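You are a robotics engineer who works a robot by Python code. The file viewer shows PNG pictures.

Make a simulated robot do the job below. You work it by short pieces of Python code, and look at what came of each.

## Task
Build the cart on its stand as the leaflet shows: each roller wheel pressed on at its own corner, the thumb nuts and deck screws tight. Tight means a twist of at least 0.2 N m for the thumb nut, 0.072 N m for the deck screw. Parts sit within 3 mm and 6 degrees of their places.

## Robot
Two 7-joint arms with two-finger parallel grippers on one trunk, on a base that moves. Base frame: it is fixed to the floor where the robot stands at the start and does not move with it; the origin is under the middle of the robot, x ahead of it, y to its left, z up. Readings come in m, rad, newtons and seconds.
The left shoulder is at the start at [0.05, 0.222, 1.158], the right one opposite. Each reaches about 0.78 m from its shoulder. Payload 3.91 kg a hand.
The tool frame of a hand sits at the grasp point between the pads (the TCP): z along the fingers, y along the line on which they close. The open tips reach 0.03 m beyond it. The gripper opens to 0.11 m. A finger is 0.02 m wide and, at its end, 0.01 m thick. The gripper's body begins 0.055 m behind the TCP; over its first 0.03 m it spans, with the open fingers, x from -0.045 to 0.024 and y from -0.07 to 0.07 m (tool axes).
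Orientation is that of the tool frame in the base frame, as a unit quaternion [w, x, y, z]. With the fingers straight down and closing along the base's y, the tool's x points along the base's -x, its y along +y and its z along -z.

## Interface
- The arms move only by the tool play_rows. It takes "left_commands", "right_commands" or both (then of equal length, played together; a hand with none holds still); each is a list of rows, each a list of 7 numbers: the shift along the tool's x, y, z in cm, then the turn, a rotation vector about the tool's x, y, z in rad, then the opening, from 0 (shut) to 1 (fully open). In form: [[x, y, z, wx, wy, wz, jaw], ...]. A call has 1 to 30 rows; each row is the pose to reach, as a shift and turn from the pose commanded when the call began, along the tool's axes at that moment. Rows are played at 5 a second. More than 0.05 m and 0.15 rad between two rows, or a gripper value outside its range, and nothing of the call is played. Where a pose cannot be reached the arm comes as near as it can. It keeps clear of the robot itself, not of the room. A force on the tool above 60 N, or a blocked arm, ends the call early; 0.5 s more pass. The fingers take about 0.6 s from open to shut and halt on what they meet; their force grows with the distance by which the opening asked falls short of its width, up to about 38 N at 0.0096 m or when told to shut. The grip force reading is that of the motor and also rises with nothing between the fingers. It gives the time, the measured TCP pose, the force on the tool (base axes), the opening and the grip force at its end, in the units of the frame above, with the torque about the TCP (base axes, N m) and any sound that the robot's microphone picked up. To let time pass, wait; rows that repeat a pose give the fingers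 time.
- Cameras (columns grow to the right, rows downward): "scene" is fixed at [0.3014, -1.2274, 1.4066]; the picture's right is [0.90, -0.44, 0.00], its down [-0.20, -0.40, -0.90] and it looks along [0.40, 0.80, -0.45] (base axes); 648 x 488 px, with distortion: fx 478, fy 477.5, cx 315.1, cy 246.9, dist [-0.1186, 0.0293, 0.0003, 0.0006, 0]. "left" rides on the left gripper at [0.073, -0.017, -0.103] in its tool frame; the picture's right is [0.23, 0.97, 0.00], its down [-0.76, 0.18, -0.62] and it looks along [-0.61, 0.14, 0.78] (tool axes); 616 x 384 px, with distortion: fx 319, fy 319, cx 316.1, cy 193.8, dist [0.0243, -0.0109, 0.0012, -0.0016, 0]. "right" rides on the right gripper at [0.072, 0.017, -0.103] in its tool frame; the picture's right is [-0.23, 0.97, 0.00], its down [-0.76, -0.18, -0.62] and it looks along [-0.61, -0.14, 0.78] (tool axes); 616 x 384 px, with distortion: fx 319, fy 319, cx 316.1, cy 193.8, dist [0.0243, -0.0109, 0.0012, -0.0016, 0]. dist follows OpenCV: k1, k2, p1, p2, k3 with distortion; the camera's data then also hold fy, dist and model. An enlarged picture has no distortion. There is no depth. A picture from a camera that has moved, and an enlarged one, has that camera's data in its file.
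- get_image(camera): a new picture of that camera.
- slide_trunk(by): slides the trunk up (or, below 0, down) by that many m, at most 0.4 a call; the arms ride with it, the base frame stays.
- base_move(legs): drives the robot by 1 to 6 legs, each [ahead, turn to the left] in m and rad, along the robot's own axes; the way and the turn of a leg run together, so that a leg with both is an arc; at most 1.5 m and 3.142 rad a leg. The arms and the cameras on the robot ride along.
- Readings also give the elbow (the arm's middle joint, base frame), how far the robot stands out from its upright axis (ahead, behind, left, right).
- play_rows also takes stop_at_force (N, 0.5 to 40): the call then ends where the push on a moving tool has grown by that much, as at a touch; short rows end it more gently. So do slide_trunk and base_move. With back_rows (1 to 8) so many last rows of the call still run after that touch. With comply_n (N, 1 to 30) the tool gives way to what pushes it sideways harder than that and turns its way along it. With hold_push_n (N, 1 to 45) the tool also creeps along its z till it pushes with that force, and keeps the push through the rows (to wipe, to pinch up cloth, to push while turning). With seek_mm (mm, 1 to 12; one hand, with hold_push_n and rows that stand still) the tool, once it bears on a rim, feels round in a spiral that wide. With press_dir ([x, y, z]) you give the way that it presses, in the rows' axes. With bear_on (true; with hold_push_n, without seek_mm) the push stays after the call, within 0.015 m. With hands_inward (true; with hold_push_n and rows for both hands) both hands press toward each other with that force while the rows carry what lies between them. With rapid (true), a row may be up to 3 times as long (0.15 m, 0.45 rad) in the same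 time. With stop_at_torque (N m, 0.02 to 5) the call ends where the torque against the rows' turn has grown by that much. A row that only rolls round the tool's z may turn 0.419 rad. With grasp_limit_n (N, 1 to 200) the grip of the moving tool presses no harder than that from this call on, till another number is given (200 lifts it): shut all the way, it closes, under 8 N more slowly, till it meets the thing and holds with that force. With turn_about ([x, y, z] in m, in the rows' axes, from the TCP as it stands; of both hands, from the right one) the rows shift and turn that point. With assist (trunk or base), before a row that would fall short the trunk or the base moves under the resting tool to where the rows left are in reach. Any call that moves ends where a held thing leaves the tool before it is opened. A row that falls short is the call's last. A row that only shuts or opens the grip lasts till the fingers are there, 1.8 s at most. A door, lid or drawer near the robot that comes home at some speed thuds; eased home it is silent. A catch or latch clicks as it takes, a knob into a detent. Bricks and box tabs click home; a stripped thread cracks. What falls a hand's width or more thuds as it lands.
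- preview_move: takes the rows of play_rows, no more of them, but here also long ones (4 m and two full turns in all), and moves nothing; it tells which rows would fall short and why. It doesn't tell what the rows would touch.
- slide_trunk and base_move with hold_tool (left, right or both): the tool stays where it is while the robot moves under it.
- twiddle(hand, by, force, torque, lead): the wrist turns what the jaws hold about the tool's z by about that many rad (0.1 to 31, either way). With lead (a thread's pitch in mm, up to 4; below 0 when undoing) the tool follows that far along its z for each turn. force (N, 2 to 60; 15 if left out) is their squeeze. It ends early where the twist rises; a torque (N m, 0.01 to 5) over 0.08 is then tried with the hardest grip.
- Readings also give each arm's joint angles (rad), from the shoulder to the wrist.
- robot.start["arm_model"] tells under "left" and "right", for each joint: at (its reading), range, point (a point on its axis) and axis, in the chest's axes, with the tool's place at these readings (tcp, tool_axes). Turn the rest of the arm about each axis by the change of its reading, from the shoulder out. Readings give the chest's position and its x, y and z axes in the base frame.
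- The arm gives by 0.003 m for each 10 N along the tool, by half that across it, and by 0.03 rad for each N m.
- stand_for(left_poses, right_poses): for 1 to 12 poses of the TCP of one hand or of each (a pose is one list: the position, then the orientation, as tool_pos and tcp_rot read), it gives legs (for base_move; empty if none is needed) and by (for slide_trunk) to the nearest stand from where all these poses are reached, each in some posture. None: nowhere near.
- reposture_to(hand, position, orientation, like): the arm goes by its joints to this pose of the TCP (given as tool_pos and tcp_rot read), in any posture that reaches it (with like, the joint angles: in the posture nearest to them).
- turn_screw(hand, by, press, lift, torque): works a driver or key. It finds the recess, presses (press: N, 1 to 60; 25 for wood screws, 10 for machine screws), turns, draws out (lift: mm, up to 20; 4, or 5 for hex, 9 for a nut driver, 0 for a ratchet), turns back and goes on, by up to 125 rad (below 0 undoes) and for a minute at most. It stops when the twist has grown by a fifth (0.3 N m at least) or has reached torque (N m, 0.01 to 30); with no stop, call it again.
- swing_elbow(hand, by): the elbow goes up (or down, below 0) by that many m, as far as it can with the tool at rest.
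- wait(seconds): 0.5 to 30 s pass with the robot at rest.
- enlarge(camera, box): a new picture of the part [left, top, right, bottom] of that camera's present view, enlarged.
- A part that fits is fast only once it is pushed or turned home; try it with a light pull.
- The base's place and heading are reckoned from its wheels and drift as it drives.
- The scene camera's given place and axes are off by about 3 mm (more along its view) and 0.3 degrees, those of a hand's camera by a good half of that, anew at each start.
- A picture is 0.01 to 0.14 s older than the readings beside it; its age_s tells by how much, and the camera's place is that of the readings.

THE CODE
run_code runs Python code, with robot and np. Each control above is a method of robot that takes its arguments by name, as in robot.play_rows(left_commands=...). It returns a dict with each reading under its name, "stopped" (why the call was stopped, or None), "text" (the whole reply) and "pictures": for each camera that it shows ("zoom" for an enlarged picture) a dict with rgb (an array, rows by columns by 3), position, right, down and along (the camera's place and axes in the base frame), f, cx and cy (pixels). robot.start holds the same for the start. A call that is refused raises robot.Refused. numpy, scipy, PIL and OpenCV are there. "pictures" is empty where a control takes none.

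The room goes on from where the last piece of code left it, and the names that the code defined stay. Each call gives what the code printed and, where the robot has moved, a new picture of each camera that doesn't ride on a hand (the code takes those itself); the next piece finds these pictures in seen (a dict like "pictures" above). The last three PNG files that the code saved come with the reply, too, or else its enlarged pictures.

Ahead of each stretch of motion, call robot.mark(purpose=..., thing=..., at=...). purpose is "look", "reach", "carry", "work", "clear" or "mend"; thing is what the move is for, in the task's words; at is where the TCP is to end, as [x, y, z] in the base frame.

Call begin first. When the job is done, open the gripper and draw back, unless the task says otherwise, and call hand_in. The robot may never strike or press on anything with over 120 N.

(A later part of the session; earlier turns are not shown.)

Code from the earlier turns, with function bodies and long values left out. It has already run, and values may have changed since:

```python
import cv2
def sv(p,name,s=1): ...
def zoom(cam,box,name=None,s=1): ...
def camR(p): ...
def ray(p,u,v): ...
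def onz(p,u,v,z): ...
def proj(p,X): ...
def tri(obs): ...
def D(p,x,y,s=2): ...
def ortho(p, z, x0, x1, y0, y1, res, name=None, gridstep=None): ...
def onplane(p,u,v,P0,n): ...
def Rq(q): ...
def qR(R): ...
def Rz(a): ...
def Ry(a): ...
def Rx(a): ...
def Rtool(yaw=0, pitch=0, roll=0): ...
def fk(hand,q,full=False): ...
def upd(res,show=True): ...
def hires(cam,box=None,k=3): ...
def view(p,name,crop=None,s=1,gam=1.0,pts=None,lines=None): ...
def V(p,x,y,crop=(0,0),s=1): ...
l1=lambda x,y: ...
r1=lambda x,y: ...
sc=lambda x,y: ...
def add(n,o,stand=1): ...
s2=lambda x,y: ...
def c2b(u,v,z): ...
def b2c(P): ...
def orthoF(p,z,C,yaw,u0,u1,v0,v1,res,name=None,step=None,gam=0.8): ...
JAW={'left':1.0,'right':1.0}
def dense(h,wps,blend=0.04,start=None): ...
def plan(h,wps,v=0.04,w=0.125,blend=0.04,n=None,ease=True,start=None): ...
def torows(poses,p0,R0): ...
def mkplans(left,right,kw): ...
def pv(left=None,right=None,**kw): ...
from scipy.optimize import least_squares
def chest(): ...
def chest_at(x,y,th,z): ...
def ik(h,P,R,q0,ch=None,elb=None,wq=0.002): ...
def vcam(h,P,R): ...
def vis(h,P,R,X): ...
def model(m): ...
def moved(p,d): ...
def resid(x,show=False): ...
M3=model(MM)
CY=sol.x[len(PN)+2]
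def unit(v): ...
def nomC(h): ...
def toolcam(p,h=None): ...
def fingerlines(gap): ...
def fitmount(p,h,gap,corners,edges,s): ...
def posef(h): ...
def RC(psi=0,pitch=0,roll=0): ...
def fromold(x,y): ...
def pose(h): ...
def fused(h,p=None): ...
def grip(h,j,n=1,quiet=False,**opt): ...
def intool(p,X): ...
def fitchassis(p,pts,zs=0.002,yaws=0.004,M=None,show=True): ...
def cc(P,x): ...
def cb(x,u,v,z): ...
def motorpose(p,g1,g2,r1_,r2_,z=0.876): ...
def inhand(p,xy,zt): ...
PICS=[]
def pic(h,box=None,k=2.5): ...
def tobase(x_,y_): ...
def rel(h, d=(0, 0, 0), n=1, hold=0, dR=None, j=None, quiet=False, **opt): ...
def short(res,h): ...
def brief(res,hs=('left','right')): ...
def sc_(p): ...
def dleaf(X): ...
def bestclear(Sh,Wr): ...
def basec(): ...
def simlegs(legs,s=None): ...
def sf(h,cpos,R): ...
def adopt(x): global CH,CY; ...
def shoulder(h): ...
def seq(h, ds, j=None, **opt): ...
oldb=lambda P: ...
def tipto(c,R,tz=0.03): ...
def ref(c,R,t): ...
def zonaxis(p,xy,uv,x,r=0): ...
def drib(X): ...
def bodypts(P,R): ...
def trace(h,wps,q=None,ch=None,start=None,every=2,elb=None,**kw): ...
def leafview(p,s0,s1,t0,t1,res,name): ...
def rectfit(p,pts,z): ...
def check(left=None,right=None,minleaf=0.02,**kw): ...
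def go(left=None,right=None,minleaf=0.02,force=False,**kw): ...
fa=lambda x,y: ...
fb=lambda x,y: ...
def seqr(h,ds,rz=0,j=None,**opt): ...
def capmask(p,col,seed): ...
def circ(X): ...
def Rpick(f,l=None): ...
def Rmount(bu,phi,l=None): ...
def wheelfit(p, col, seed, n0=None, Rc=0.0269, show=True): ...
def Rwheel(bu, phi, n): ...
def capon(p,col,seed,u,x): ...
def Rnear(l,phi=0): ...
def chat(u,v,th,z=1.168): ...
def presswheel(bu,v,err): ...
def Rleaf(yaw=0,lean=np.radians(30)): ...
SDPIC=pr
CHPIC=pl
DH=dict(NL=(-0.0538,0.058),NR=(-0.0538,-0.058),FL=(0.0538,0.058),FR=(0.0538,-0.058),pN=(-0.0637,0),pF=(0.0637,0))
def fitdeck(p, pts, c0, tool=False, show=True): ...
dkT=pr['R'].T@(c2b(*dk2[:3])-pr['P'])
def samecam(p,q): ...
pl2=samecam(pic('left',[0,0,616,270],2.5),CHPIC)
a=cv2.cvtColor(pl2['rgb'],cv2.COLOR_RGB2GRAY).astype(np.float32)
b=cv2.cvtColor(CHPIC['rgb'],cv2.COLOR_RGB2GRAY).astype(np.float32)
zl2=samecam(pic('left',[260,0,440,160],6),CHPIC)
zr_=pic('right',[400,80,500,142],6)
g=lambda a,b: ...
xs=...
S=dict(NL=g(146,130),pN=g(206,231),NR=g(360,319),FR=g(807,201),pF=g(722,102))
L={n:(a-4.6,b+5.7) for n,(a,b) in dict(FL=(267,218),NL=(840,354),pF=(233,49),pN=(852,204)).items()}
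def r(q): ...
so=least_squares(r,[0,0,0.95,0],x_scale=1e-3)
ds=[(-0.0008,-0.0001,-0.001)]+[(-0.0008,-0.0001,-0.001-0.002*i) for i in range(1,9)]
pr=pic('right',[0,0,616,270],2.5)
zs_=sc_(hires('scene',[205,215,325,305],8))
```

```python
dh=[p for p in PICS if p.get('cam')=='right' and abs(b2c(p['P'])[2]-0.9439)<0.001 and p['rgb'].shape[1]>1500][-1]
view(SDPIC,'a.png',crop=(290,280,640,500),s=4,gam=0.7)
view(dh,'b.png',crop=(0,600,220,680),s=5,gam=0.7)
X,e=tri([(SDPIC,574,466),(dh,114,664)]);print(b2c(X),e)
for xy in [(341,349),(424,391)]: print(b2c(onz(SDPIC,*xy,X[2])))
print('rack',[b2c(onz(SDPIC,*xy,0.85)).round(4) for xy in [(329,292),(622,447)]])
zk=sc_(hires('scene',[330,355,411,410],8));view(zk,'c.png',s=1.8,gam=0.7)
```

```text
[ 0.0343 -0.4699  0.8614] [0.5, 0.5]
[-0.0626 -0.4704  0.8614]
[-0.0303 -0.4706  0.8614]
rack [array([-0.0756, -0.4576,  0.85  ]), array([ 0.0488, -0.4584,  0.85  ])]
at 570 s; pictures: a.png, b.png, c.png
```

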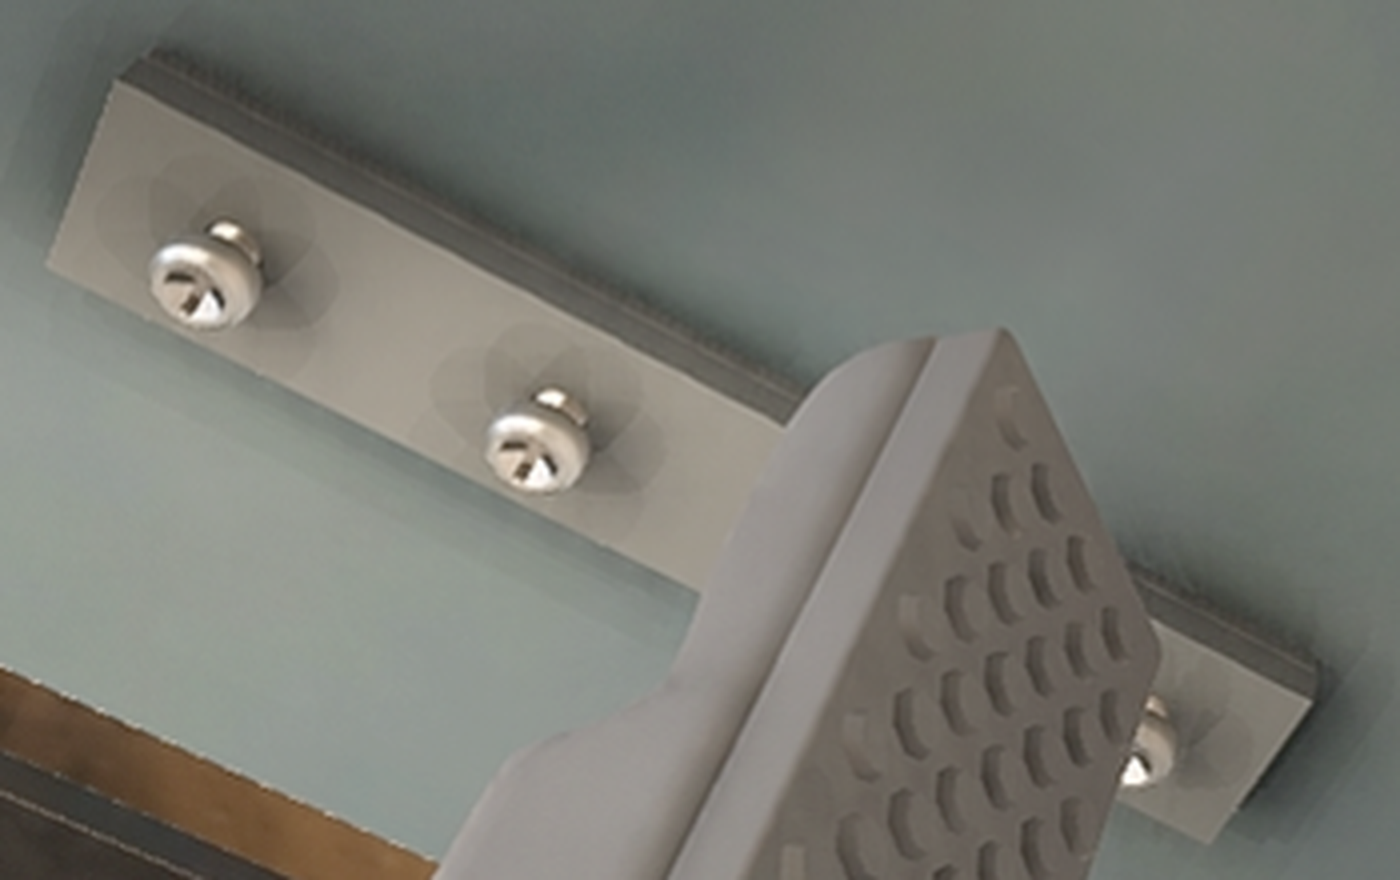

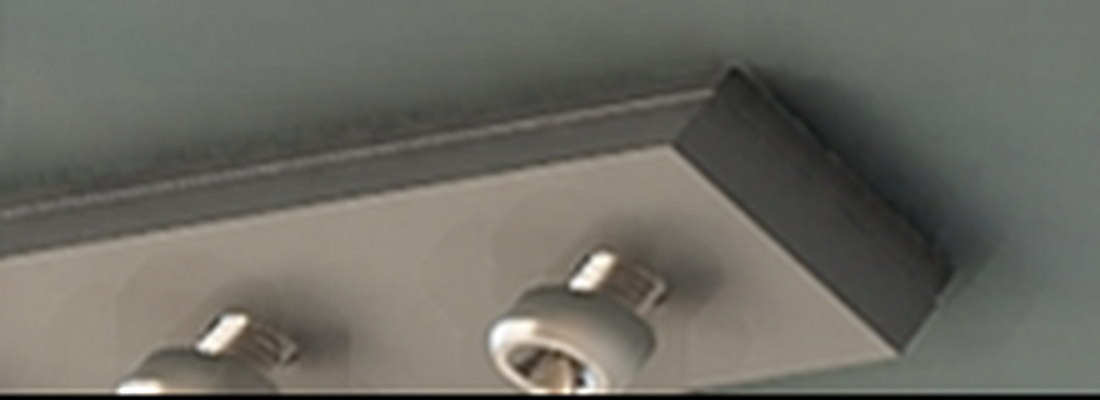

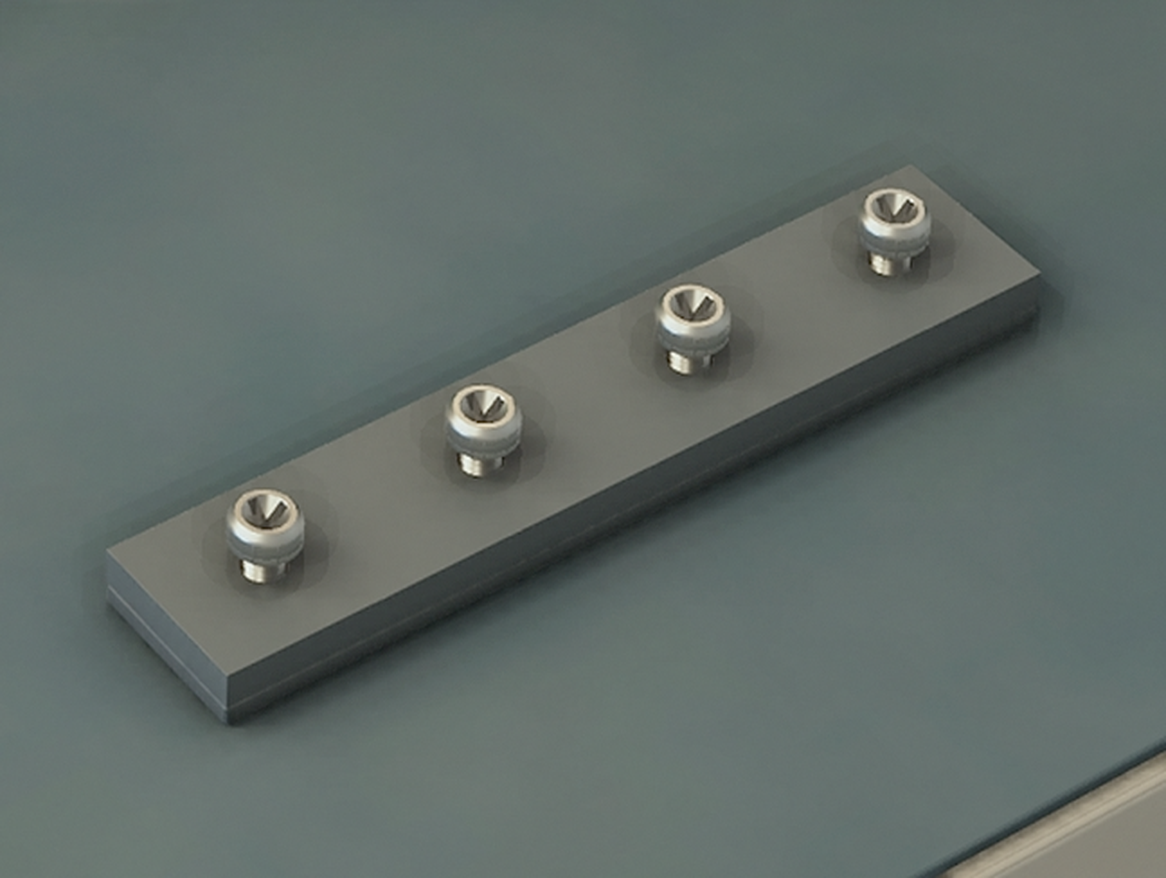

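```python
g=lambda a,b:((a+.5)/1.8-.5,(b+.5)/1.8-.5)
Cn=onz(zk,*g(229,727),0.85);print('rack corner',b2c(Cn))
def onvert(p,xy,X):
    o,d=ray(p,*xy);h=unit(np.array([d[0],d[1],0]));return onplane(p,*xy,X,h)
top=onvert(zk,g(228,674),Cn);print('rack top',top[2],'seam',onvert(zk,g(228,707),Cn)[2])
for base,ctr,wl_,sh in [((263,569),(267,509),((227,535),(305,535)),((242,570),(285,570))),((890,262),(895,207),((859,230),(931,230)),((869,264),(911,264)))]:
    B=onz(zk,*g(*base),top[2]);T=onvert(zk,g(*ctr),B)
    print(b2c(B).round(4),'head top',T[2].round(4),'head dia',np.linalg.norm(onvert(zk,g(*wl_[0]),B)-onvert(zk,g(*wl_[1]),B)).round(4),'shank',np.linalg.norm(onvert(zk,g(*sh[0]),B)-onvert(zk,g(*sh[1]),B)).round(4))
print('hole dia',np.linalg.norm(onz(pr,347,96,0.9397)-onz(pr,391,117,0.9397)))
```

```text
rack corner [-0.0806 -0.4831  0.85  ]
rack top 0.8580231086261314 seam 0.8530308364851696
[-0.0675 -0.4718  0.858 ] head top 0.8672 head dia 0.009 shank 0.005
[ 0.0284 -0.4728  0.858 ] head top 0.8667 head dia 0.0088 shank 0.0051
hole dia 0.006635689143853372
at 570 s; pictures: none, as the robot has not moved
```

```python
SC=[(0.0340,-0.4702),(0.0018,-0.4703),(-0.0303,-0.4704),(-0.0626,-0.4704)]
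P,R=pose('right');c0=b2c(P)
robot.mark(purpose='clear',thing='deck',at=list(c2b(0.0,0.0,1.03)))
grip('right',0.885)
go(right=[(c2b(c0[0],c0[1],1.02),R,0.885),(c2b(0.05,-0.06,1.03),R,0.6)],blend=0.015,v=0.03)
robot.mark(purpose='reach',thing='deck screw',at=list(c2b(*SC[0],0.892)))
res=robot.base_move(legs=[[-0.10,0]]);upd(res,False);print(res['stopped'],basec())
pr=pic('right',[0,0,616,270],2.5);view(pr,'a.png',gam=0.6)
pl=pic('left',[0,0,616,270],2.5);view(pl,'b.png',gam=0.6)
```

```text
t 570.1 stops so far: 3
   right c [-0.0006  0.0012  0.9723] z [ 0.0077  0.0033 -1.    ] F(uvz) [-1.6  0.4  0.1] T [-0.025  0.043 -0.02 ] gap 0.0976 0.1 [('left_mean force', [0.03, 0.34, 0.0]), ('right_mean force', [-0.37, -0.19, -0.87])]
      q [1.515, 0.356, -1.508, 2.236, -1.593, 1.635, 0.283] elb [ 0.0591 -0.2812  1.1433]
right end c [ 0.05 -0.06  1.03] box [-0.001 -0.06   0.987] [0.05  0.001 1.03 ] leaf min 0.153 (row 5) lowest 0.957 6 rows
t 571.7 stops so far: 3
   right c [ 0.0507 -0.0608  1.0299] z [ 0.0029  0.0023 -1.    ] F(uvz) [ 0.4  0.8 -0.2] T [0.002 0.02  0.02 ] gap 0.0657 0.1 []
      q [1.59, 0.588, -1.358, 2.169, -1.433, 1.744, 0.0] elb [ 0.031  -0.3442  1.1671]
None [-0.3685  0.0373 -0.0217]
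right fused [ 0.5729 -0.3181  1.0306] c [-0.048  -0.0565  1.0306] sd [0.1384 0.7288 0.5614] (680, 1539, 3)
left fused [0.5303 0.0501 1.0307] c [-0.047   0.3141  1.0307] sd [0.6131 0.5634 0.2299] (680, 1539, 3)
at 573 s; pictures: scene, a.png, b.png
```

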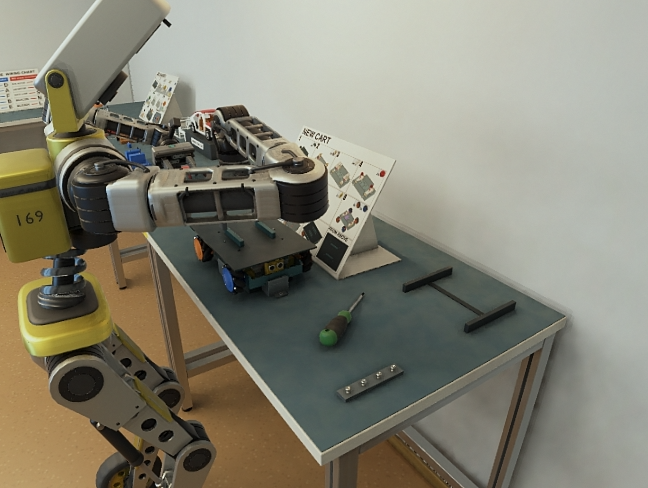

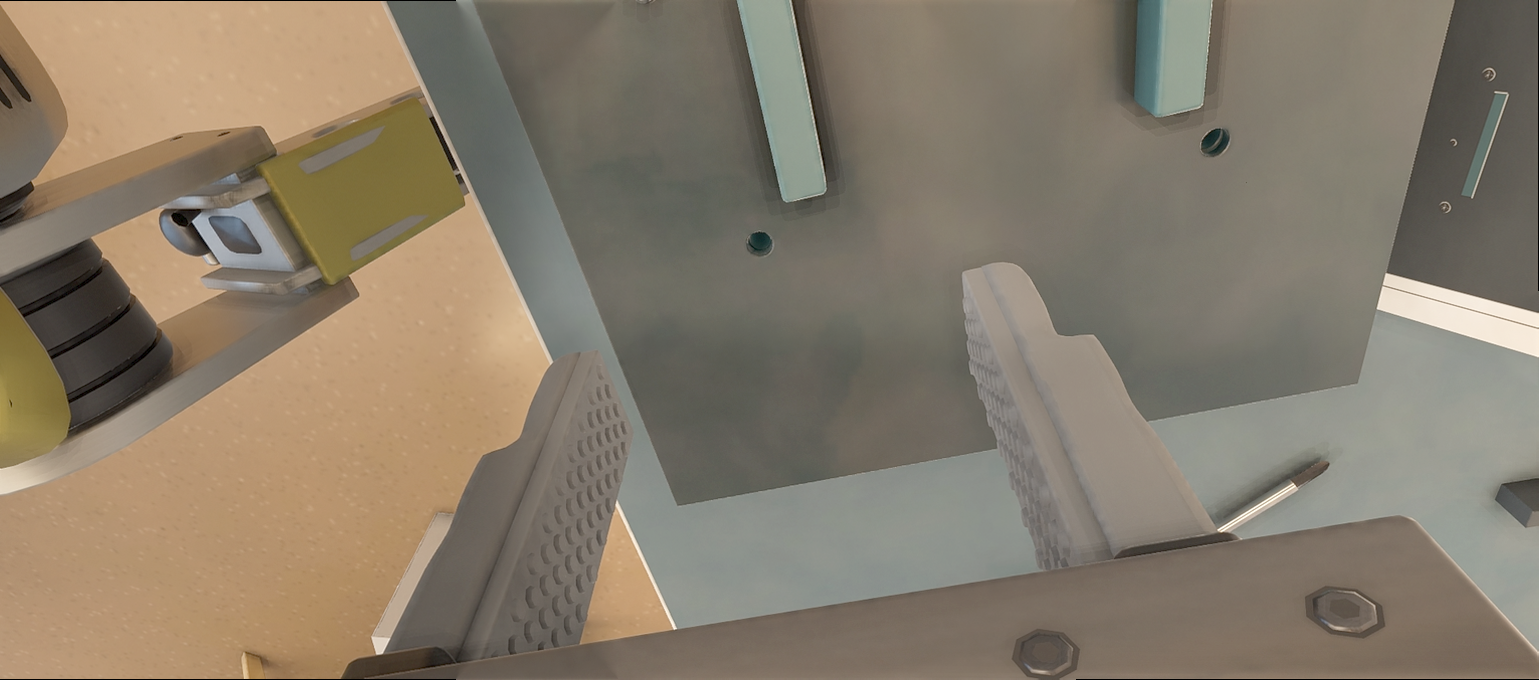

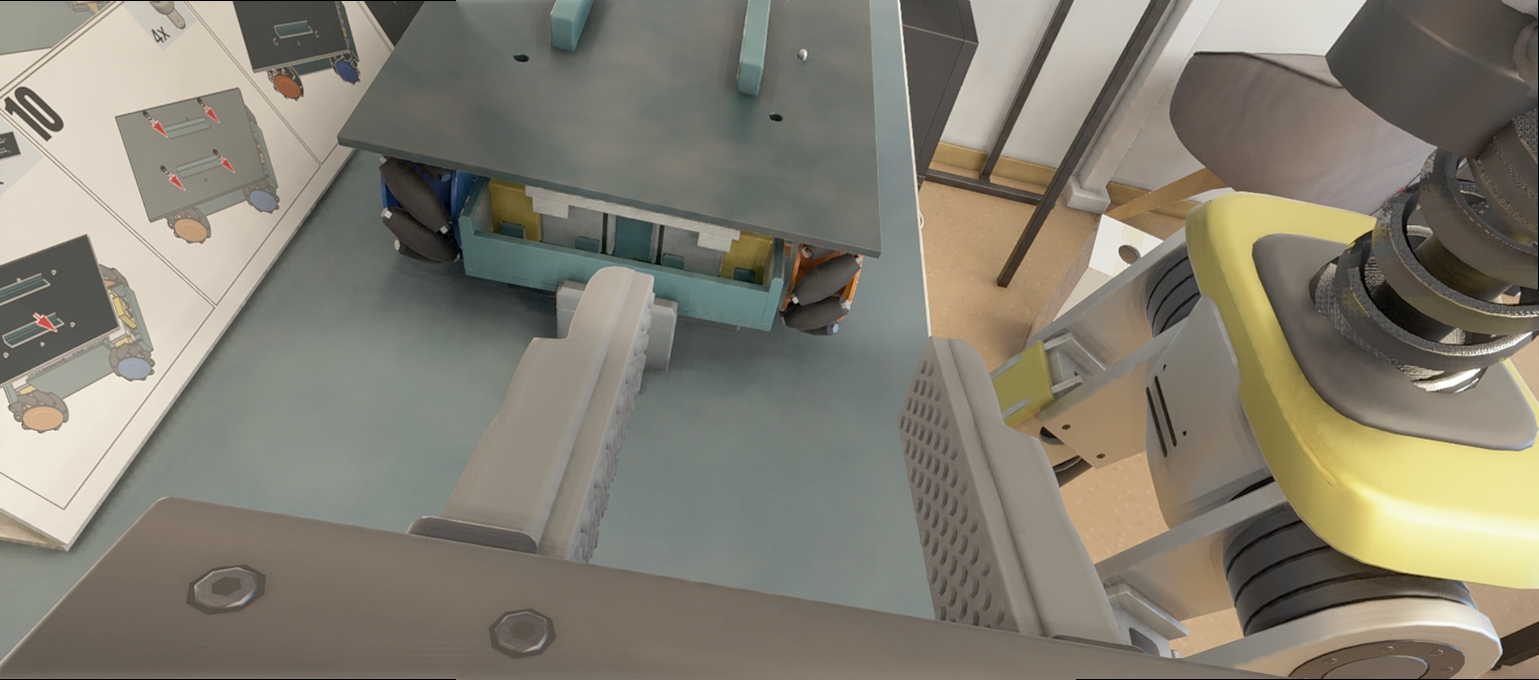

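```python
x=fitchassis(pr,{(-0.0538,-0.058,0.9395):(760,243),(0.0538,-0.058,0.9395):(1215,141),(-0.1,-0.135,0.9395):(678,505),(0.1,-0.135,0.9395):(1358,383)},yaws=0.01,zs=0.001)
xl=fitchassis(pl,{(-0.0538,0.058,0.9395):(776,117),(0.0538,0.058,0.9395):(521,57),(-0.1,0.135,0.9395):(881,249),(0.1,0.135,0.9395):(338,137),(-0.065,0.1245,0.8783):(770,330),(0.065,0.1245,0.8783):(466,275)},yaws=0.01,zs=0.001)
adopt(x)
za=pic('right',[270,70,340,120],6);view(za,'a.png',gam=0.45,s=2,crop=(200,110,420,280))
zb=pic('right',[450,30,520,80],6);view(zb,'b.png',gam=0.45,s=2)
```

```text
chassis offset (u,v,z) mm [-0.1092  0.7823 -0.2376] yaw -0.0038 res [ 0.9 -0.7 -0.9 -0.1 -0.5  0.9  0.5  0.1 -0.2 -0.4]
chassis offset (u,v,z) mm [ 0.1864  0.1533 -0.1683] yaw 0.0038 res [-0.4 -0.5  0.7  1.2  2.7  1.  -0.7  0.6 -3.  -1.1  0.4 -1.5 -0.2  0.4]
CH [ 0.6137 -0.2555  0.    ] 0.11389765940992902 base [-0.3686  0.0351 -0.0179]
right fused [ 0.5729 -0.3181  1.0306] c [-0.0476 -0.0575  1.0306] sd [0.1384 0.7288 0.5614] (385, 616, 3)
right fused [ 0.5729 -0.3181  1.0306] c [-0.0476 -0.0575  1.0306] sd [0.1384 0.7288 0.5614] (385, 616, 3)
at 573 s; pictures: a.png, b.png
```

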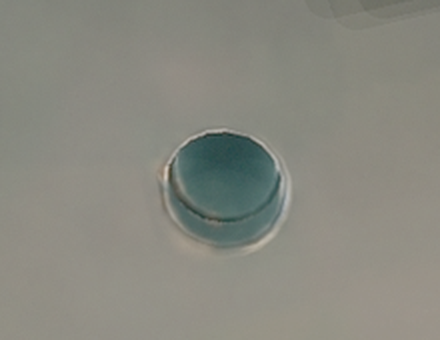

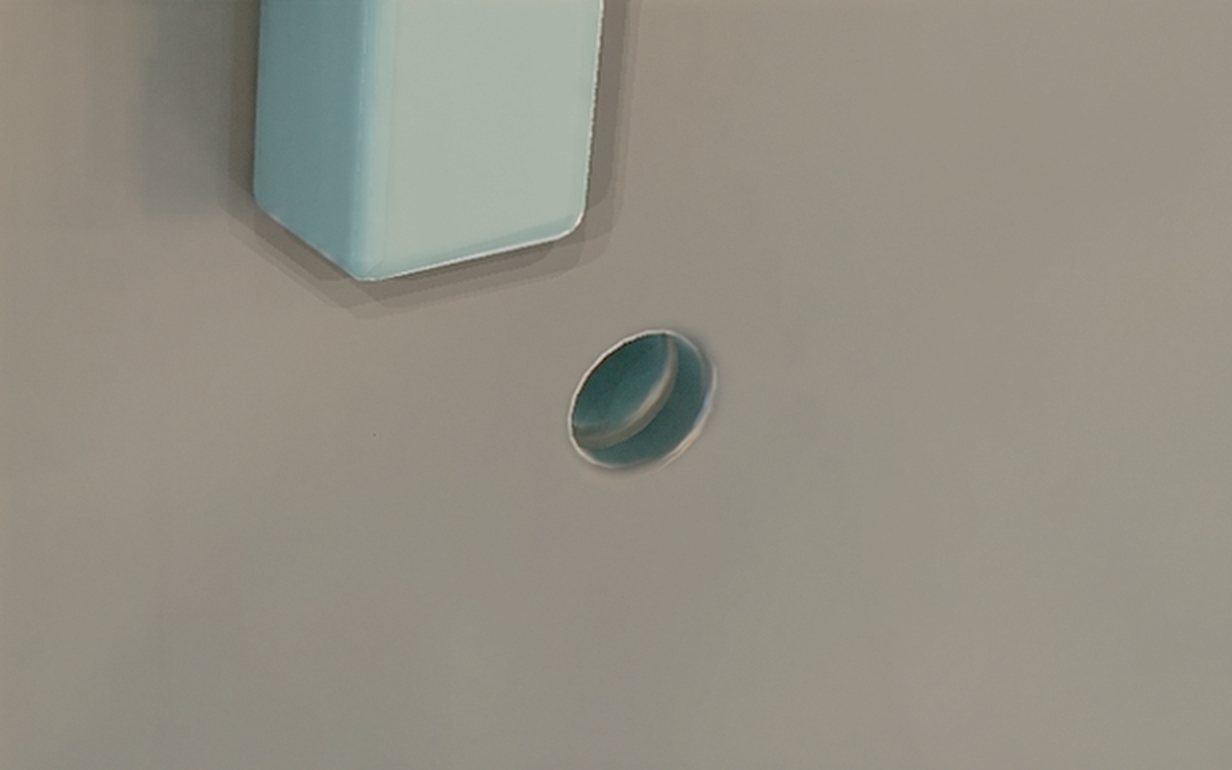

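```python
Rs=RC(-np.pi/2)
wr=[(c2b(-0.01,-0.25,1.02),Rs,0.3),(c2b(SC[0][0],SC[0][1],0.96),Rs,0.2),(c2b(*SC[0],0.908),Rs,0.2)]
trace('right',wr,blend=0.03,every=3)
go(right=wr,blend=0.03,v=0.036)
pr=pic('right',[220,40,420,190],6);view(pr,'a.png',gam=0.7)
```

```text
0 [-0.044 -0.078  1.029] q [ 1.58  0.66 -1.35  2.19 -1.43  1.75 -0.06] err 0.000 elb [-0.08 -0.36  1.17] leaf: fore 0.345 body 0.232 cam 0.295 rib 0.251 lowz 1.084 maxu 0.008
3 [-0.022 -0.188  1.023] q [ 1.53  1.04 -1.32  2.19 -1.46  1.76 -0.43] err 0.000 elb [-0.16 -0.44  1.16] leaf: fore 0.323 body 0.209 cam 0.269 rib 0.244 lowz 1.078 maxu 0.030
6 [-0.001 -0.297  1.007] q [ 1.48  1.29 -1.33  2.03 -1.52  1.72 -0.85] err 0.000 elb [-0.23 -0.47  1.15] leaf: fore 0.324 body 0.213 cam 0.246 rib 0.282 lowz 1.062 maxu 0.051
9 [ 0.021 -0.403  0.978] q [ 1.42  1.4  -1.36  1.75 -1.59  1.63 -1.24] err 0.000 elb [-0.26 -0.48  1.15] leaf: fore 0.355 body 0.263 cam 0.261 rib 0.351 lowz 1.033 maxu 0.073
12 [ 0.034 -0.47   0.921] q [ 1.32  1.38 -1.43  1.49 -1.61  1.47 -1.48] err 0.000 elb [-0.25 -0.48  1.14] leaf: fore 0.379 body 0.305 cam 0.282 rib 0.404 lowz 0.976 maxu 0.086
13 [ 0.034 -0.47   0.908] q [ 1.3   1.37 -1.44  1.48 -1.61  1.43 -1.48] err 0.000 elb [-0.25 -0.48  1.14] leaf: fore 0.375 body 0.303 cam 0.278 rib 0.405 lowz 0.963 maxu 0.086
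right end c [ 0.034  -0.4702  0.908 ] box [-0.044 -0.47   0.908] [ 0.034 -0.076  1.03 ] leaf min 0.206 (row 5) lowest 0.878 15 rows
t 576.7 stops so far: 3
   right c [ 0.0326 -0.4709  0.9076] z [-0.0033  0.0004 -1.    ] F(uvz) [ 0.5 -0.1 -0.4] T [-0.034 -0.036 -0.01 ] gap 0.0225 0.0 []
      q [1.288, 1.374, -1.433, 1.482, -1.611, 1.429, -1.48] elb [-0.2539 -0.4774  1.1419]
right fused [ 0.6997 -0.72    0.9079] c [ 0.0326 -0.4713  0.9079] sd [0.3225 0.5754 0.5569] (903, 1202, 3)
at 577 s; pictures: scene, a.png
```

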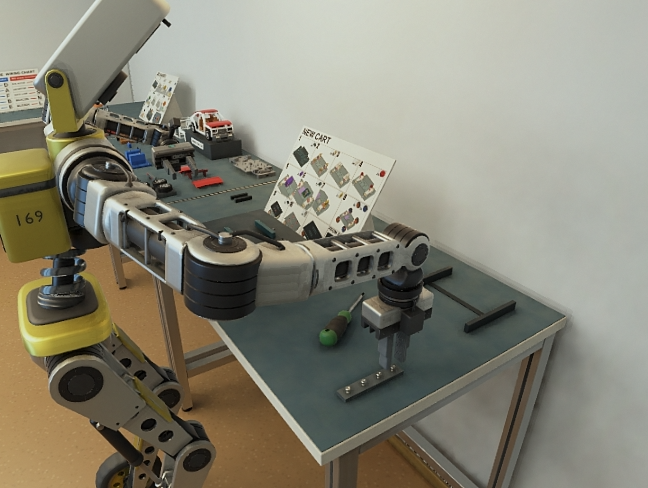

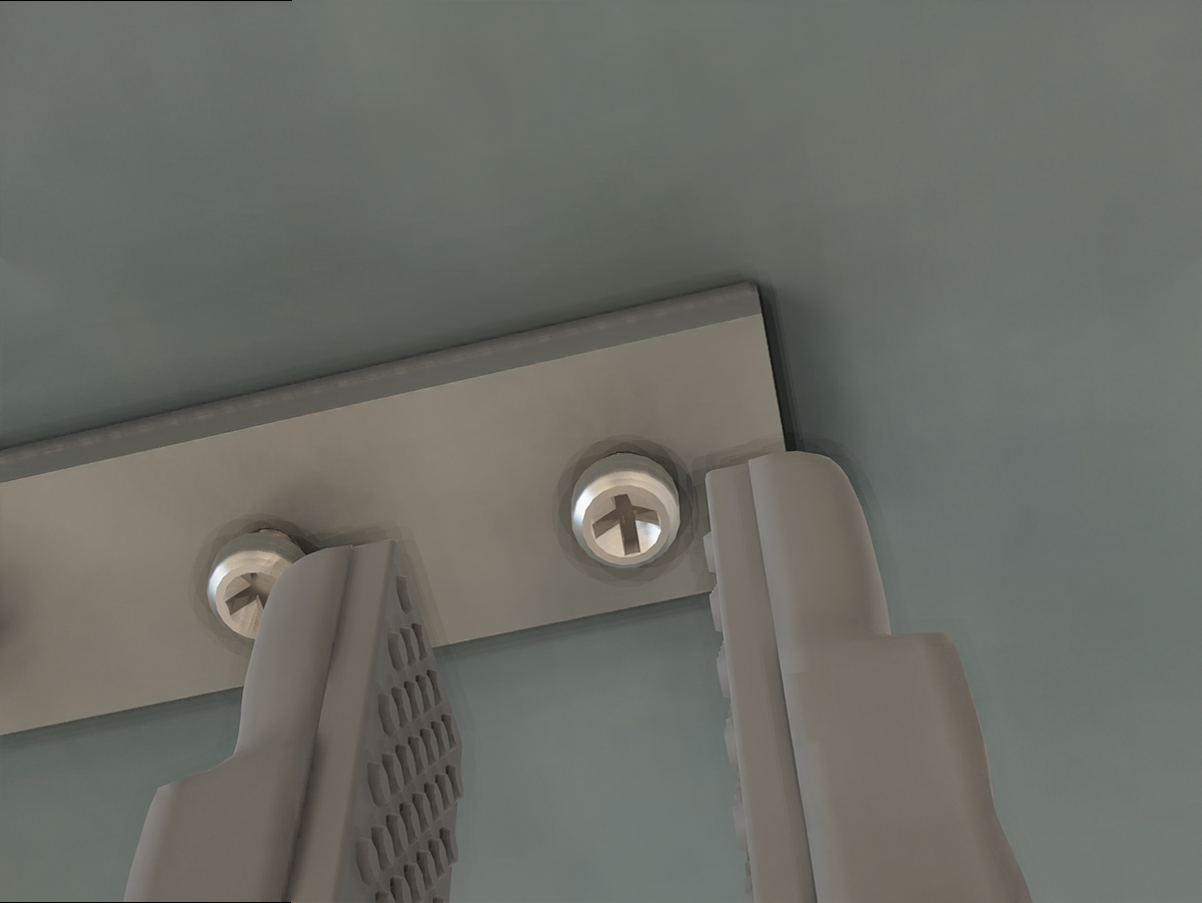

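```python
Cn=onz(pr,756,280,0.85);print('rack corner',b2c(Cn),'top',onvert(pr,(763,313),Cn)[2])
for z in (0.866,0.867,0.868): print(z,b2c(onz(pr,626,524,z)).round(4),b2c(onz(pr,256,601,z)).round(4))
print('rack centre line v',(b2c(onz(pr,763,313,0.858))[1]+b2c(onz(pr,700,595,0.858))[1])/2)
s0=b2c(onz(pr,626,524,0.867));c0=b2c(pr['P']);e=s0-c0;print(e)
def descend(h,e,dz,j,g=0.8,step=0.006,**opt):
    n=max(2,int(np.ceil(abs(dz)/step)))
    ds=[(g*e[0]*min(1,2*(i+1)/n),g*e[1]*min(1,2*(i+1)/n),dz*(i+1)/n) for i in range(n)]
    return seq(h,ds,j=j,**opt)
descend('right',e,0.8925-c0[2],0.16)
pr=pic('right',[220,40,420,190],6);view(pr,'a.png',gam=0.7)
```

```text
rack corner [ 0.051  -0.4588  0.85  ] top 0.8574977887760815
0.866 [ 0.0369 -0.4704  0.866 ] [ 0.0047 -0.4703  0.866 ]
0.867 [ 0.037  -0.4699  0.867 ] [ 0.005  -0.4698  0.867 ]
0.868 [ 0.0371 -0.4694  0.868 ] [ 0.0053 -0.4693  0.868 ]
rack centre line v -0.47065257514873843
[ 0.0044  0.0013 -0.0409]
t 577.6 stops so far: 3
   right c [ 0.036  -0.4692  0.8922] z [-0.0021  0.0024 -1.    ] F(uvz) [-0.  -0.1  0.1] T [-0.033 -0.026  0.02 ] gap 0.0176 0.0 []
right fused [ 0.7031 -0.7178  0.8924] c [ 0.0363 -0.4694  0.8924] sd [0.6143 0.2558 0.6684] (903, 1202, 3)
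at 578 s; pictures: scene, a.png
```

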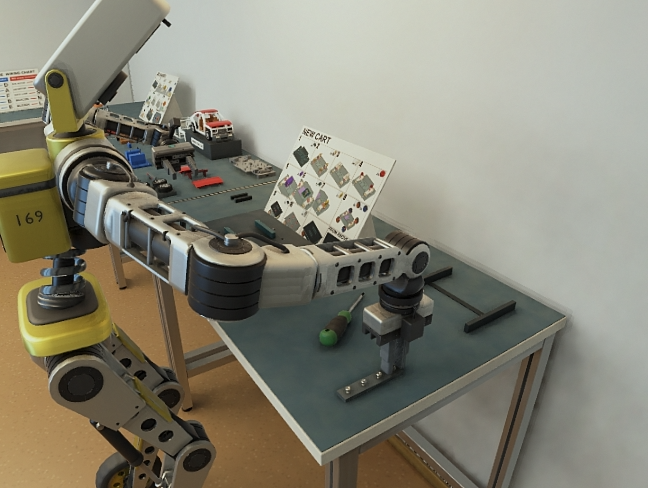

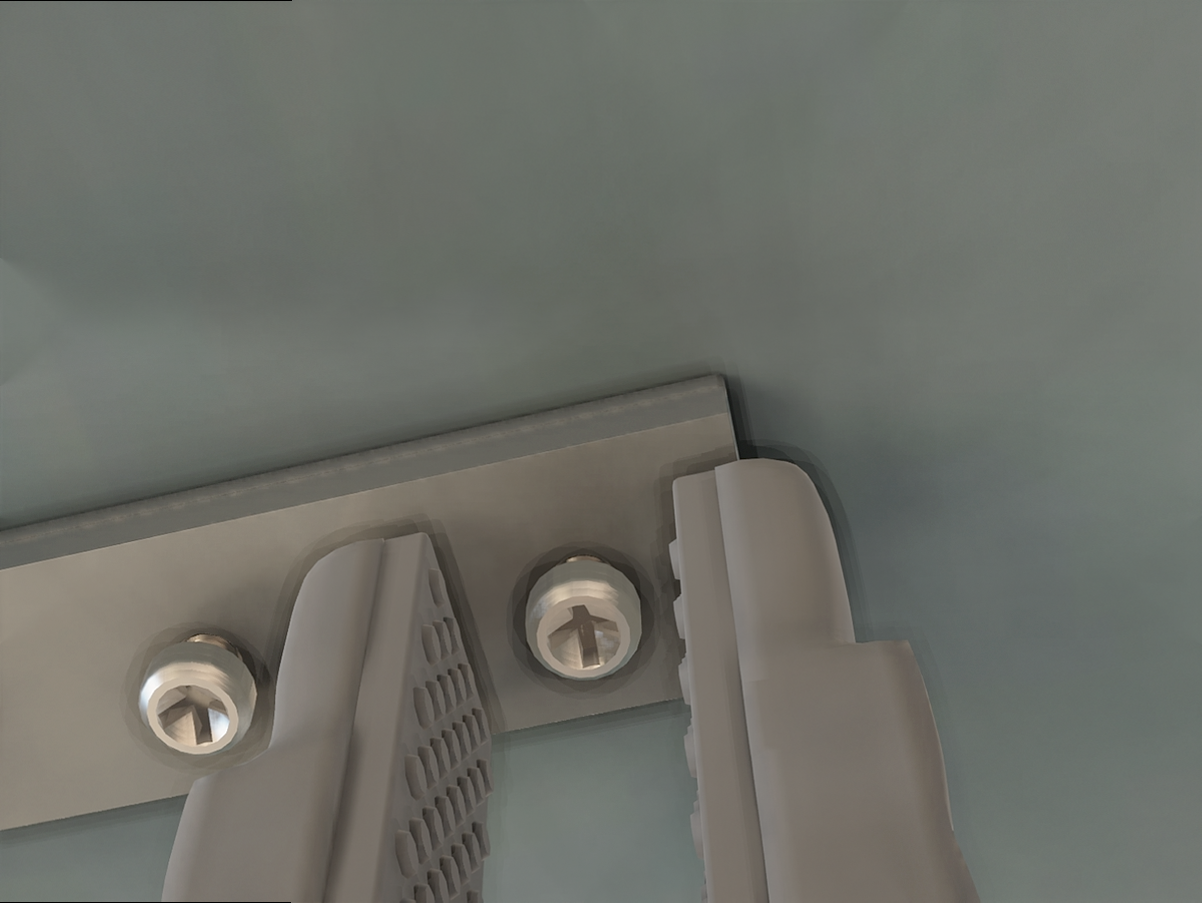

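```python
hd=inhand(pr,(583,637),0.0254);print('head',hd,'tips',inhand(pr,(426,533),0.03),inhand(pr,(674,481),0.03))
print(b2c(onz(pr,583,637,0.867)),b2c(onz(pr,194,716,0.867)))
def shut(h,lim=None,n=4,d=(0,0,0)):
    P,R=pose(h);dd=[float(a) for a in R.T@(Rz(CY)@np.array(d,float))*100]
    res=robot.play_rows(**{h+'_commands':[dd+[0,0,0,0]]*n},**({} if lim is None else dict(grasp_limit_n=lim)));upd(res,False);JAW[h]=0;short(res,h);return res
assert abs(hd[1])<0.0012
shut('right',20)
pr=pic('right',[260,90,363,154],6);view(pr,'a.png',gam=0.7,s=2)
```

```text
head [0.0005 0.0006 0.0254] tips [ 0.0094 -0.0096  0.03  ] [0.0094 0.0097 0.03  ]
[ 0.0369 -0.4689  0.867 ] [ 0.0054 -0.4689  0.867 ]
t 579.0 stops so far: 3
   right c [ 0.0372 -0.4685  0.8927] z [-0.0031  0.0028 -1.    ] F(uvz) [ 0.1 -0.  -0.5] T [-0.043 -0.025 -0.03 ] gap 0.0081 28.8 [('left_mean force', [0.04, 0.01, 0.05]), ('right_mean force', [-0.05, 0.1, 0.06])]
right fused [ 0.7038 -0.7168  0.8924] c [ 0.0372 -0.4686  0.8924] sd [0.4376 0.4357 0.3755] (385, 618, 3)
at 579 s; pictures: scene, a.png
```

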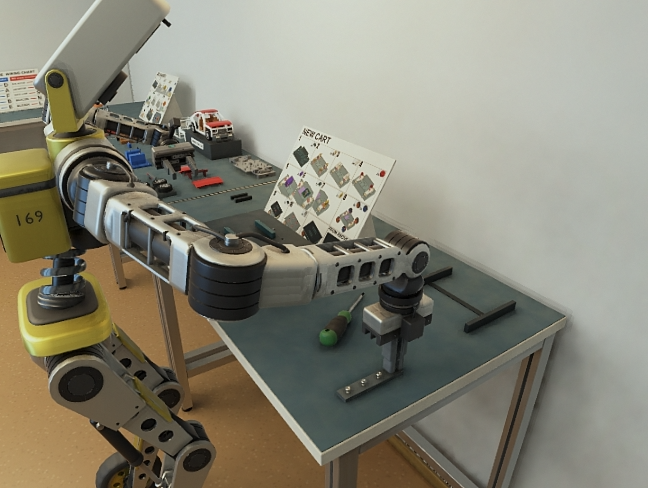

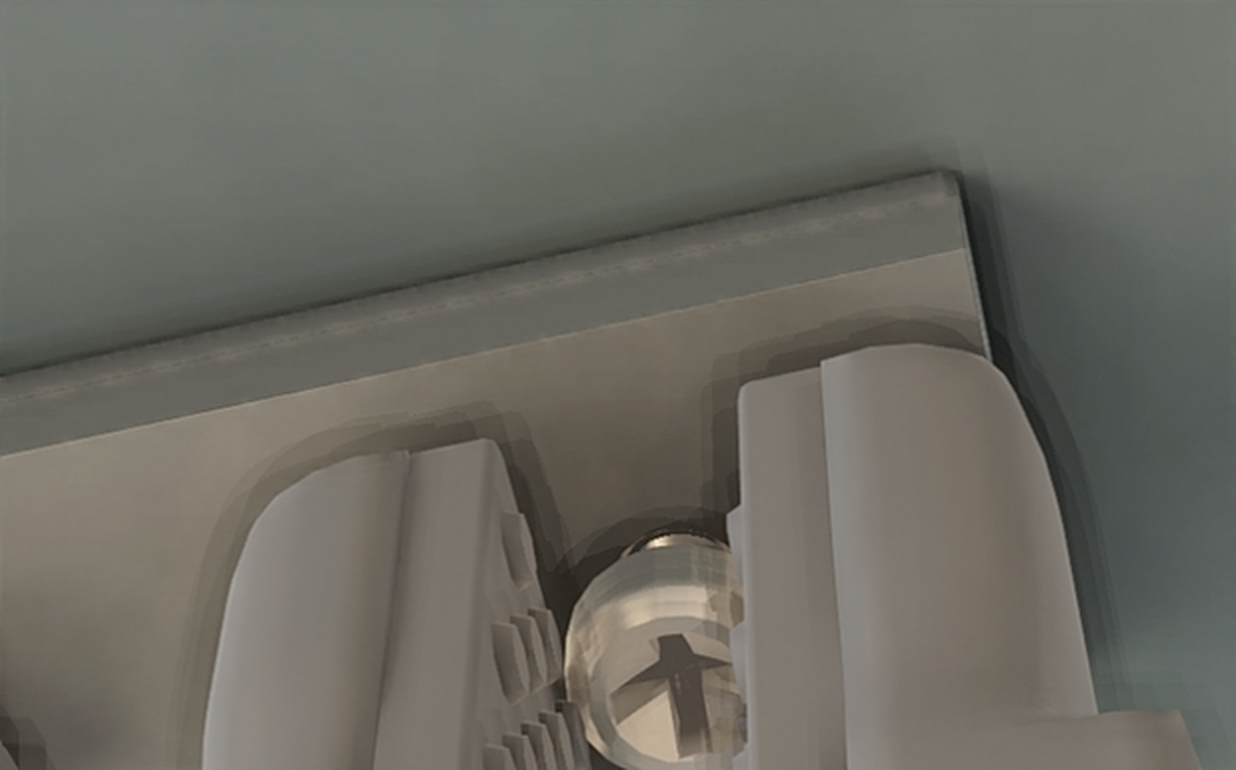

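```python
hd=inhand(pr,(680/2,694/2),0.0254);print(hd)
SC=[(0.0372-0.032*i,-0.4693) for i in range(4)]
PS=dict(FL=-1.87,NR=-1.87,NL=-1.27,FR=-1.27)
def carryscrew(n,hd):
    global tipT
    tipT=np.array([hd[0],hd[1],hd[2]+0.014]);Rh=RC(PS[n]);P,R=pose('right');c0=b2c(P)
    tgt=ref((*DH[n],0.9395+0.007),Rh,tipT);ct=b2c(tgt)
    robot.mark(purpose='carry',thing='deck screw',at=list(ref((*DH[n],0.935),Rh,tipT)))
    go(right=[(P+[0,0,0.014],R,0)],v=0.007,ease=False)
    go(right=[(c2b(c0[0],c0[1]+0.01,0.96),R,0),(c2b(0.5*(c0[0]+ct[0]),-0.22,1.015),Rh,0),(c2b(ct[0],ct[1],1.012),Rh,0),(tgt,Rh,0)],blend=0.02,v=0.034)
    p=pic('right',[230,50,410,190],6);view(p,'a.png',gam=0.6,pts=[c2b(*DH[n],0.9395),p['P']+p['R']@tipT]);return p
pr=carryscrew('FL',hd)
```

```text
[-0.0004  0.0002  0.0254]
right end c [ 0.0372 -0.4686  0.9064] box [ 0.037 -0.469  0.899] [ 0.037 -0.469  0.906] leaf min 0.273 (row 0) lowest 0.869 2 rows
t 579.7 stops so far: 3
   right c [ 0.0365 -0.4684  0.9056] z [-0.0011  0.0022 -1.    ] F(uvz) [0.1 1.  0.4] T [ 0.009 -0.011 -0.01 ] gap 0.0081 28.6 []
      q [1.283, 1.356, -1.426, 1.47, -1.616, 1.431, -1.477] elb [-0.2464 -0.4771  1.1347]
right end c [0.0537 0.0584 0.9859] box [ 0.037 -0.465  0.924] [0.054 0.058 1.015] leaf min 0.129 (row 18) lowest 0.894 19 rows
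t 584.0 stops so far: 3
   right c [0.0529 0.0593 0.986 ] z [-0.0041 -0.0004 -1.    ] F(uvz) [ 0.7 -0.3  0.8] T [ 0.016 -0.032  0.   ] gap 0.0081 28.5 []
      q [1.524, 0.145, -1.452, 1.534, -1.618, 1.682, 0.091] elb [-0.0257 -0.218   1.1439]
right fused [ 0.6596 -0.1908  0.9863] c [0.053  0.0591 0.9863] sd [0.3309 0.3179 0.5778] (842, 1082, 3)
at 584 s; pictures: scene, a.png
```

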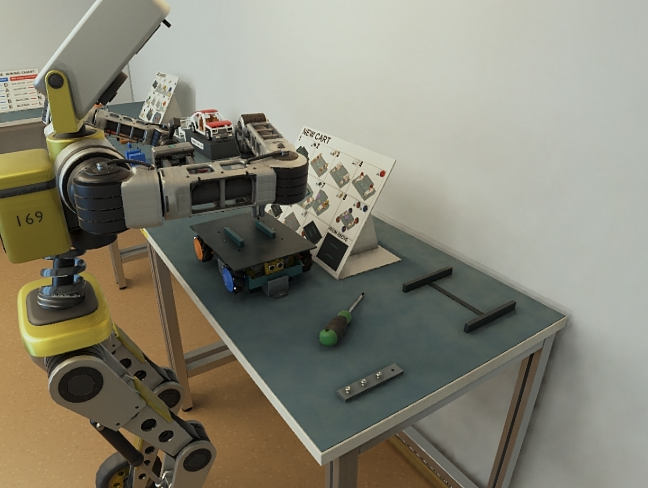

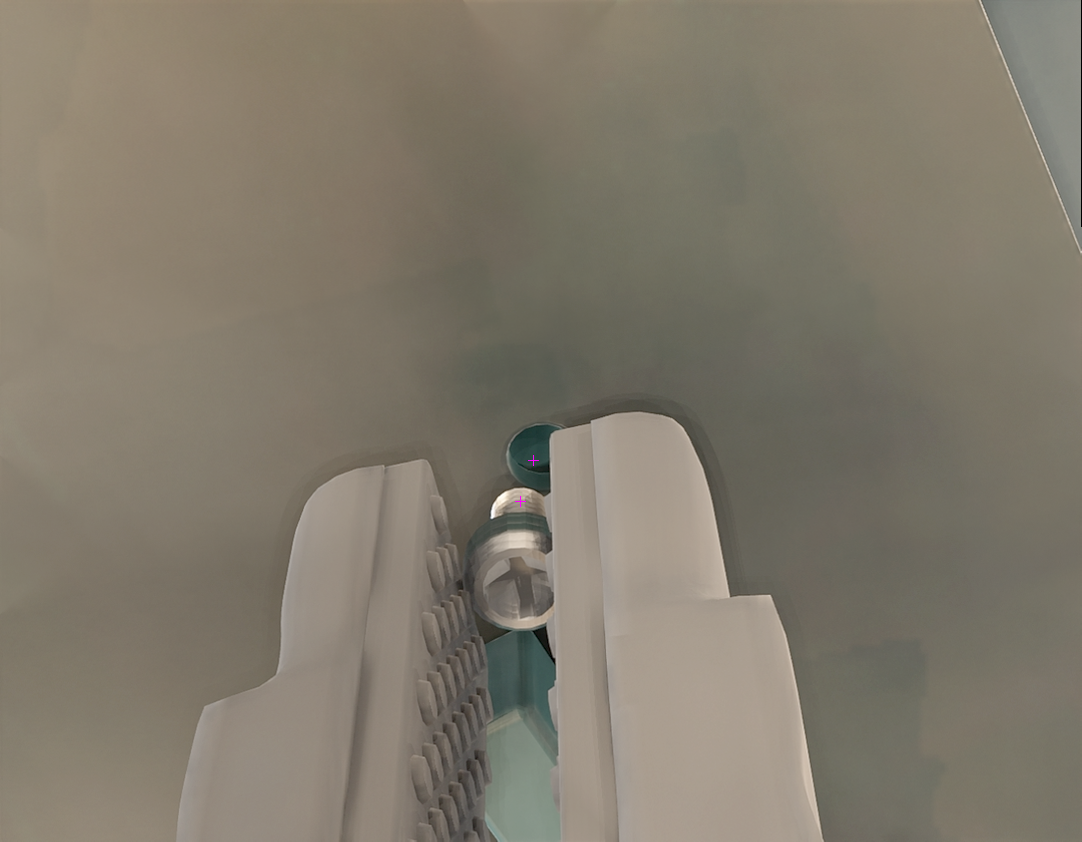

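```python
zl=pic('left',[160,0,263,64],6);view(zl,'a.png',gam=0.7,s=2,pts=[c2b(*DH['FL'],0.9395),pr['P']+pr['R']@tipT,pr['P']+pr['R']@[tipT[0],tipT[1],0.03]])
zs_=sc_(hires('scene',[230,195,290,240],8));view(zs_,'b.png',gam=0.6,s=1.8)
```

```text
left fused [0.53   0.0496 1.0303] c [-0.0484  0.3127  1.0303] sd [0.5583 0.4932 0.1885] (385, 618, 3)
at 584 s; pictures: a.png, b.png
```

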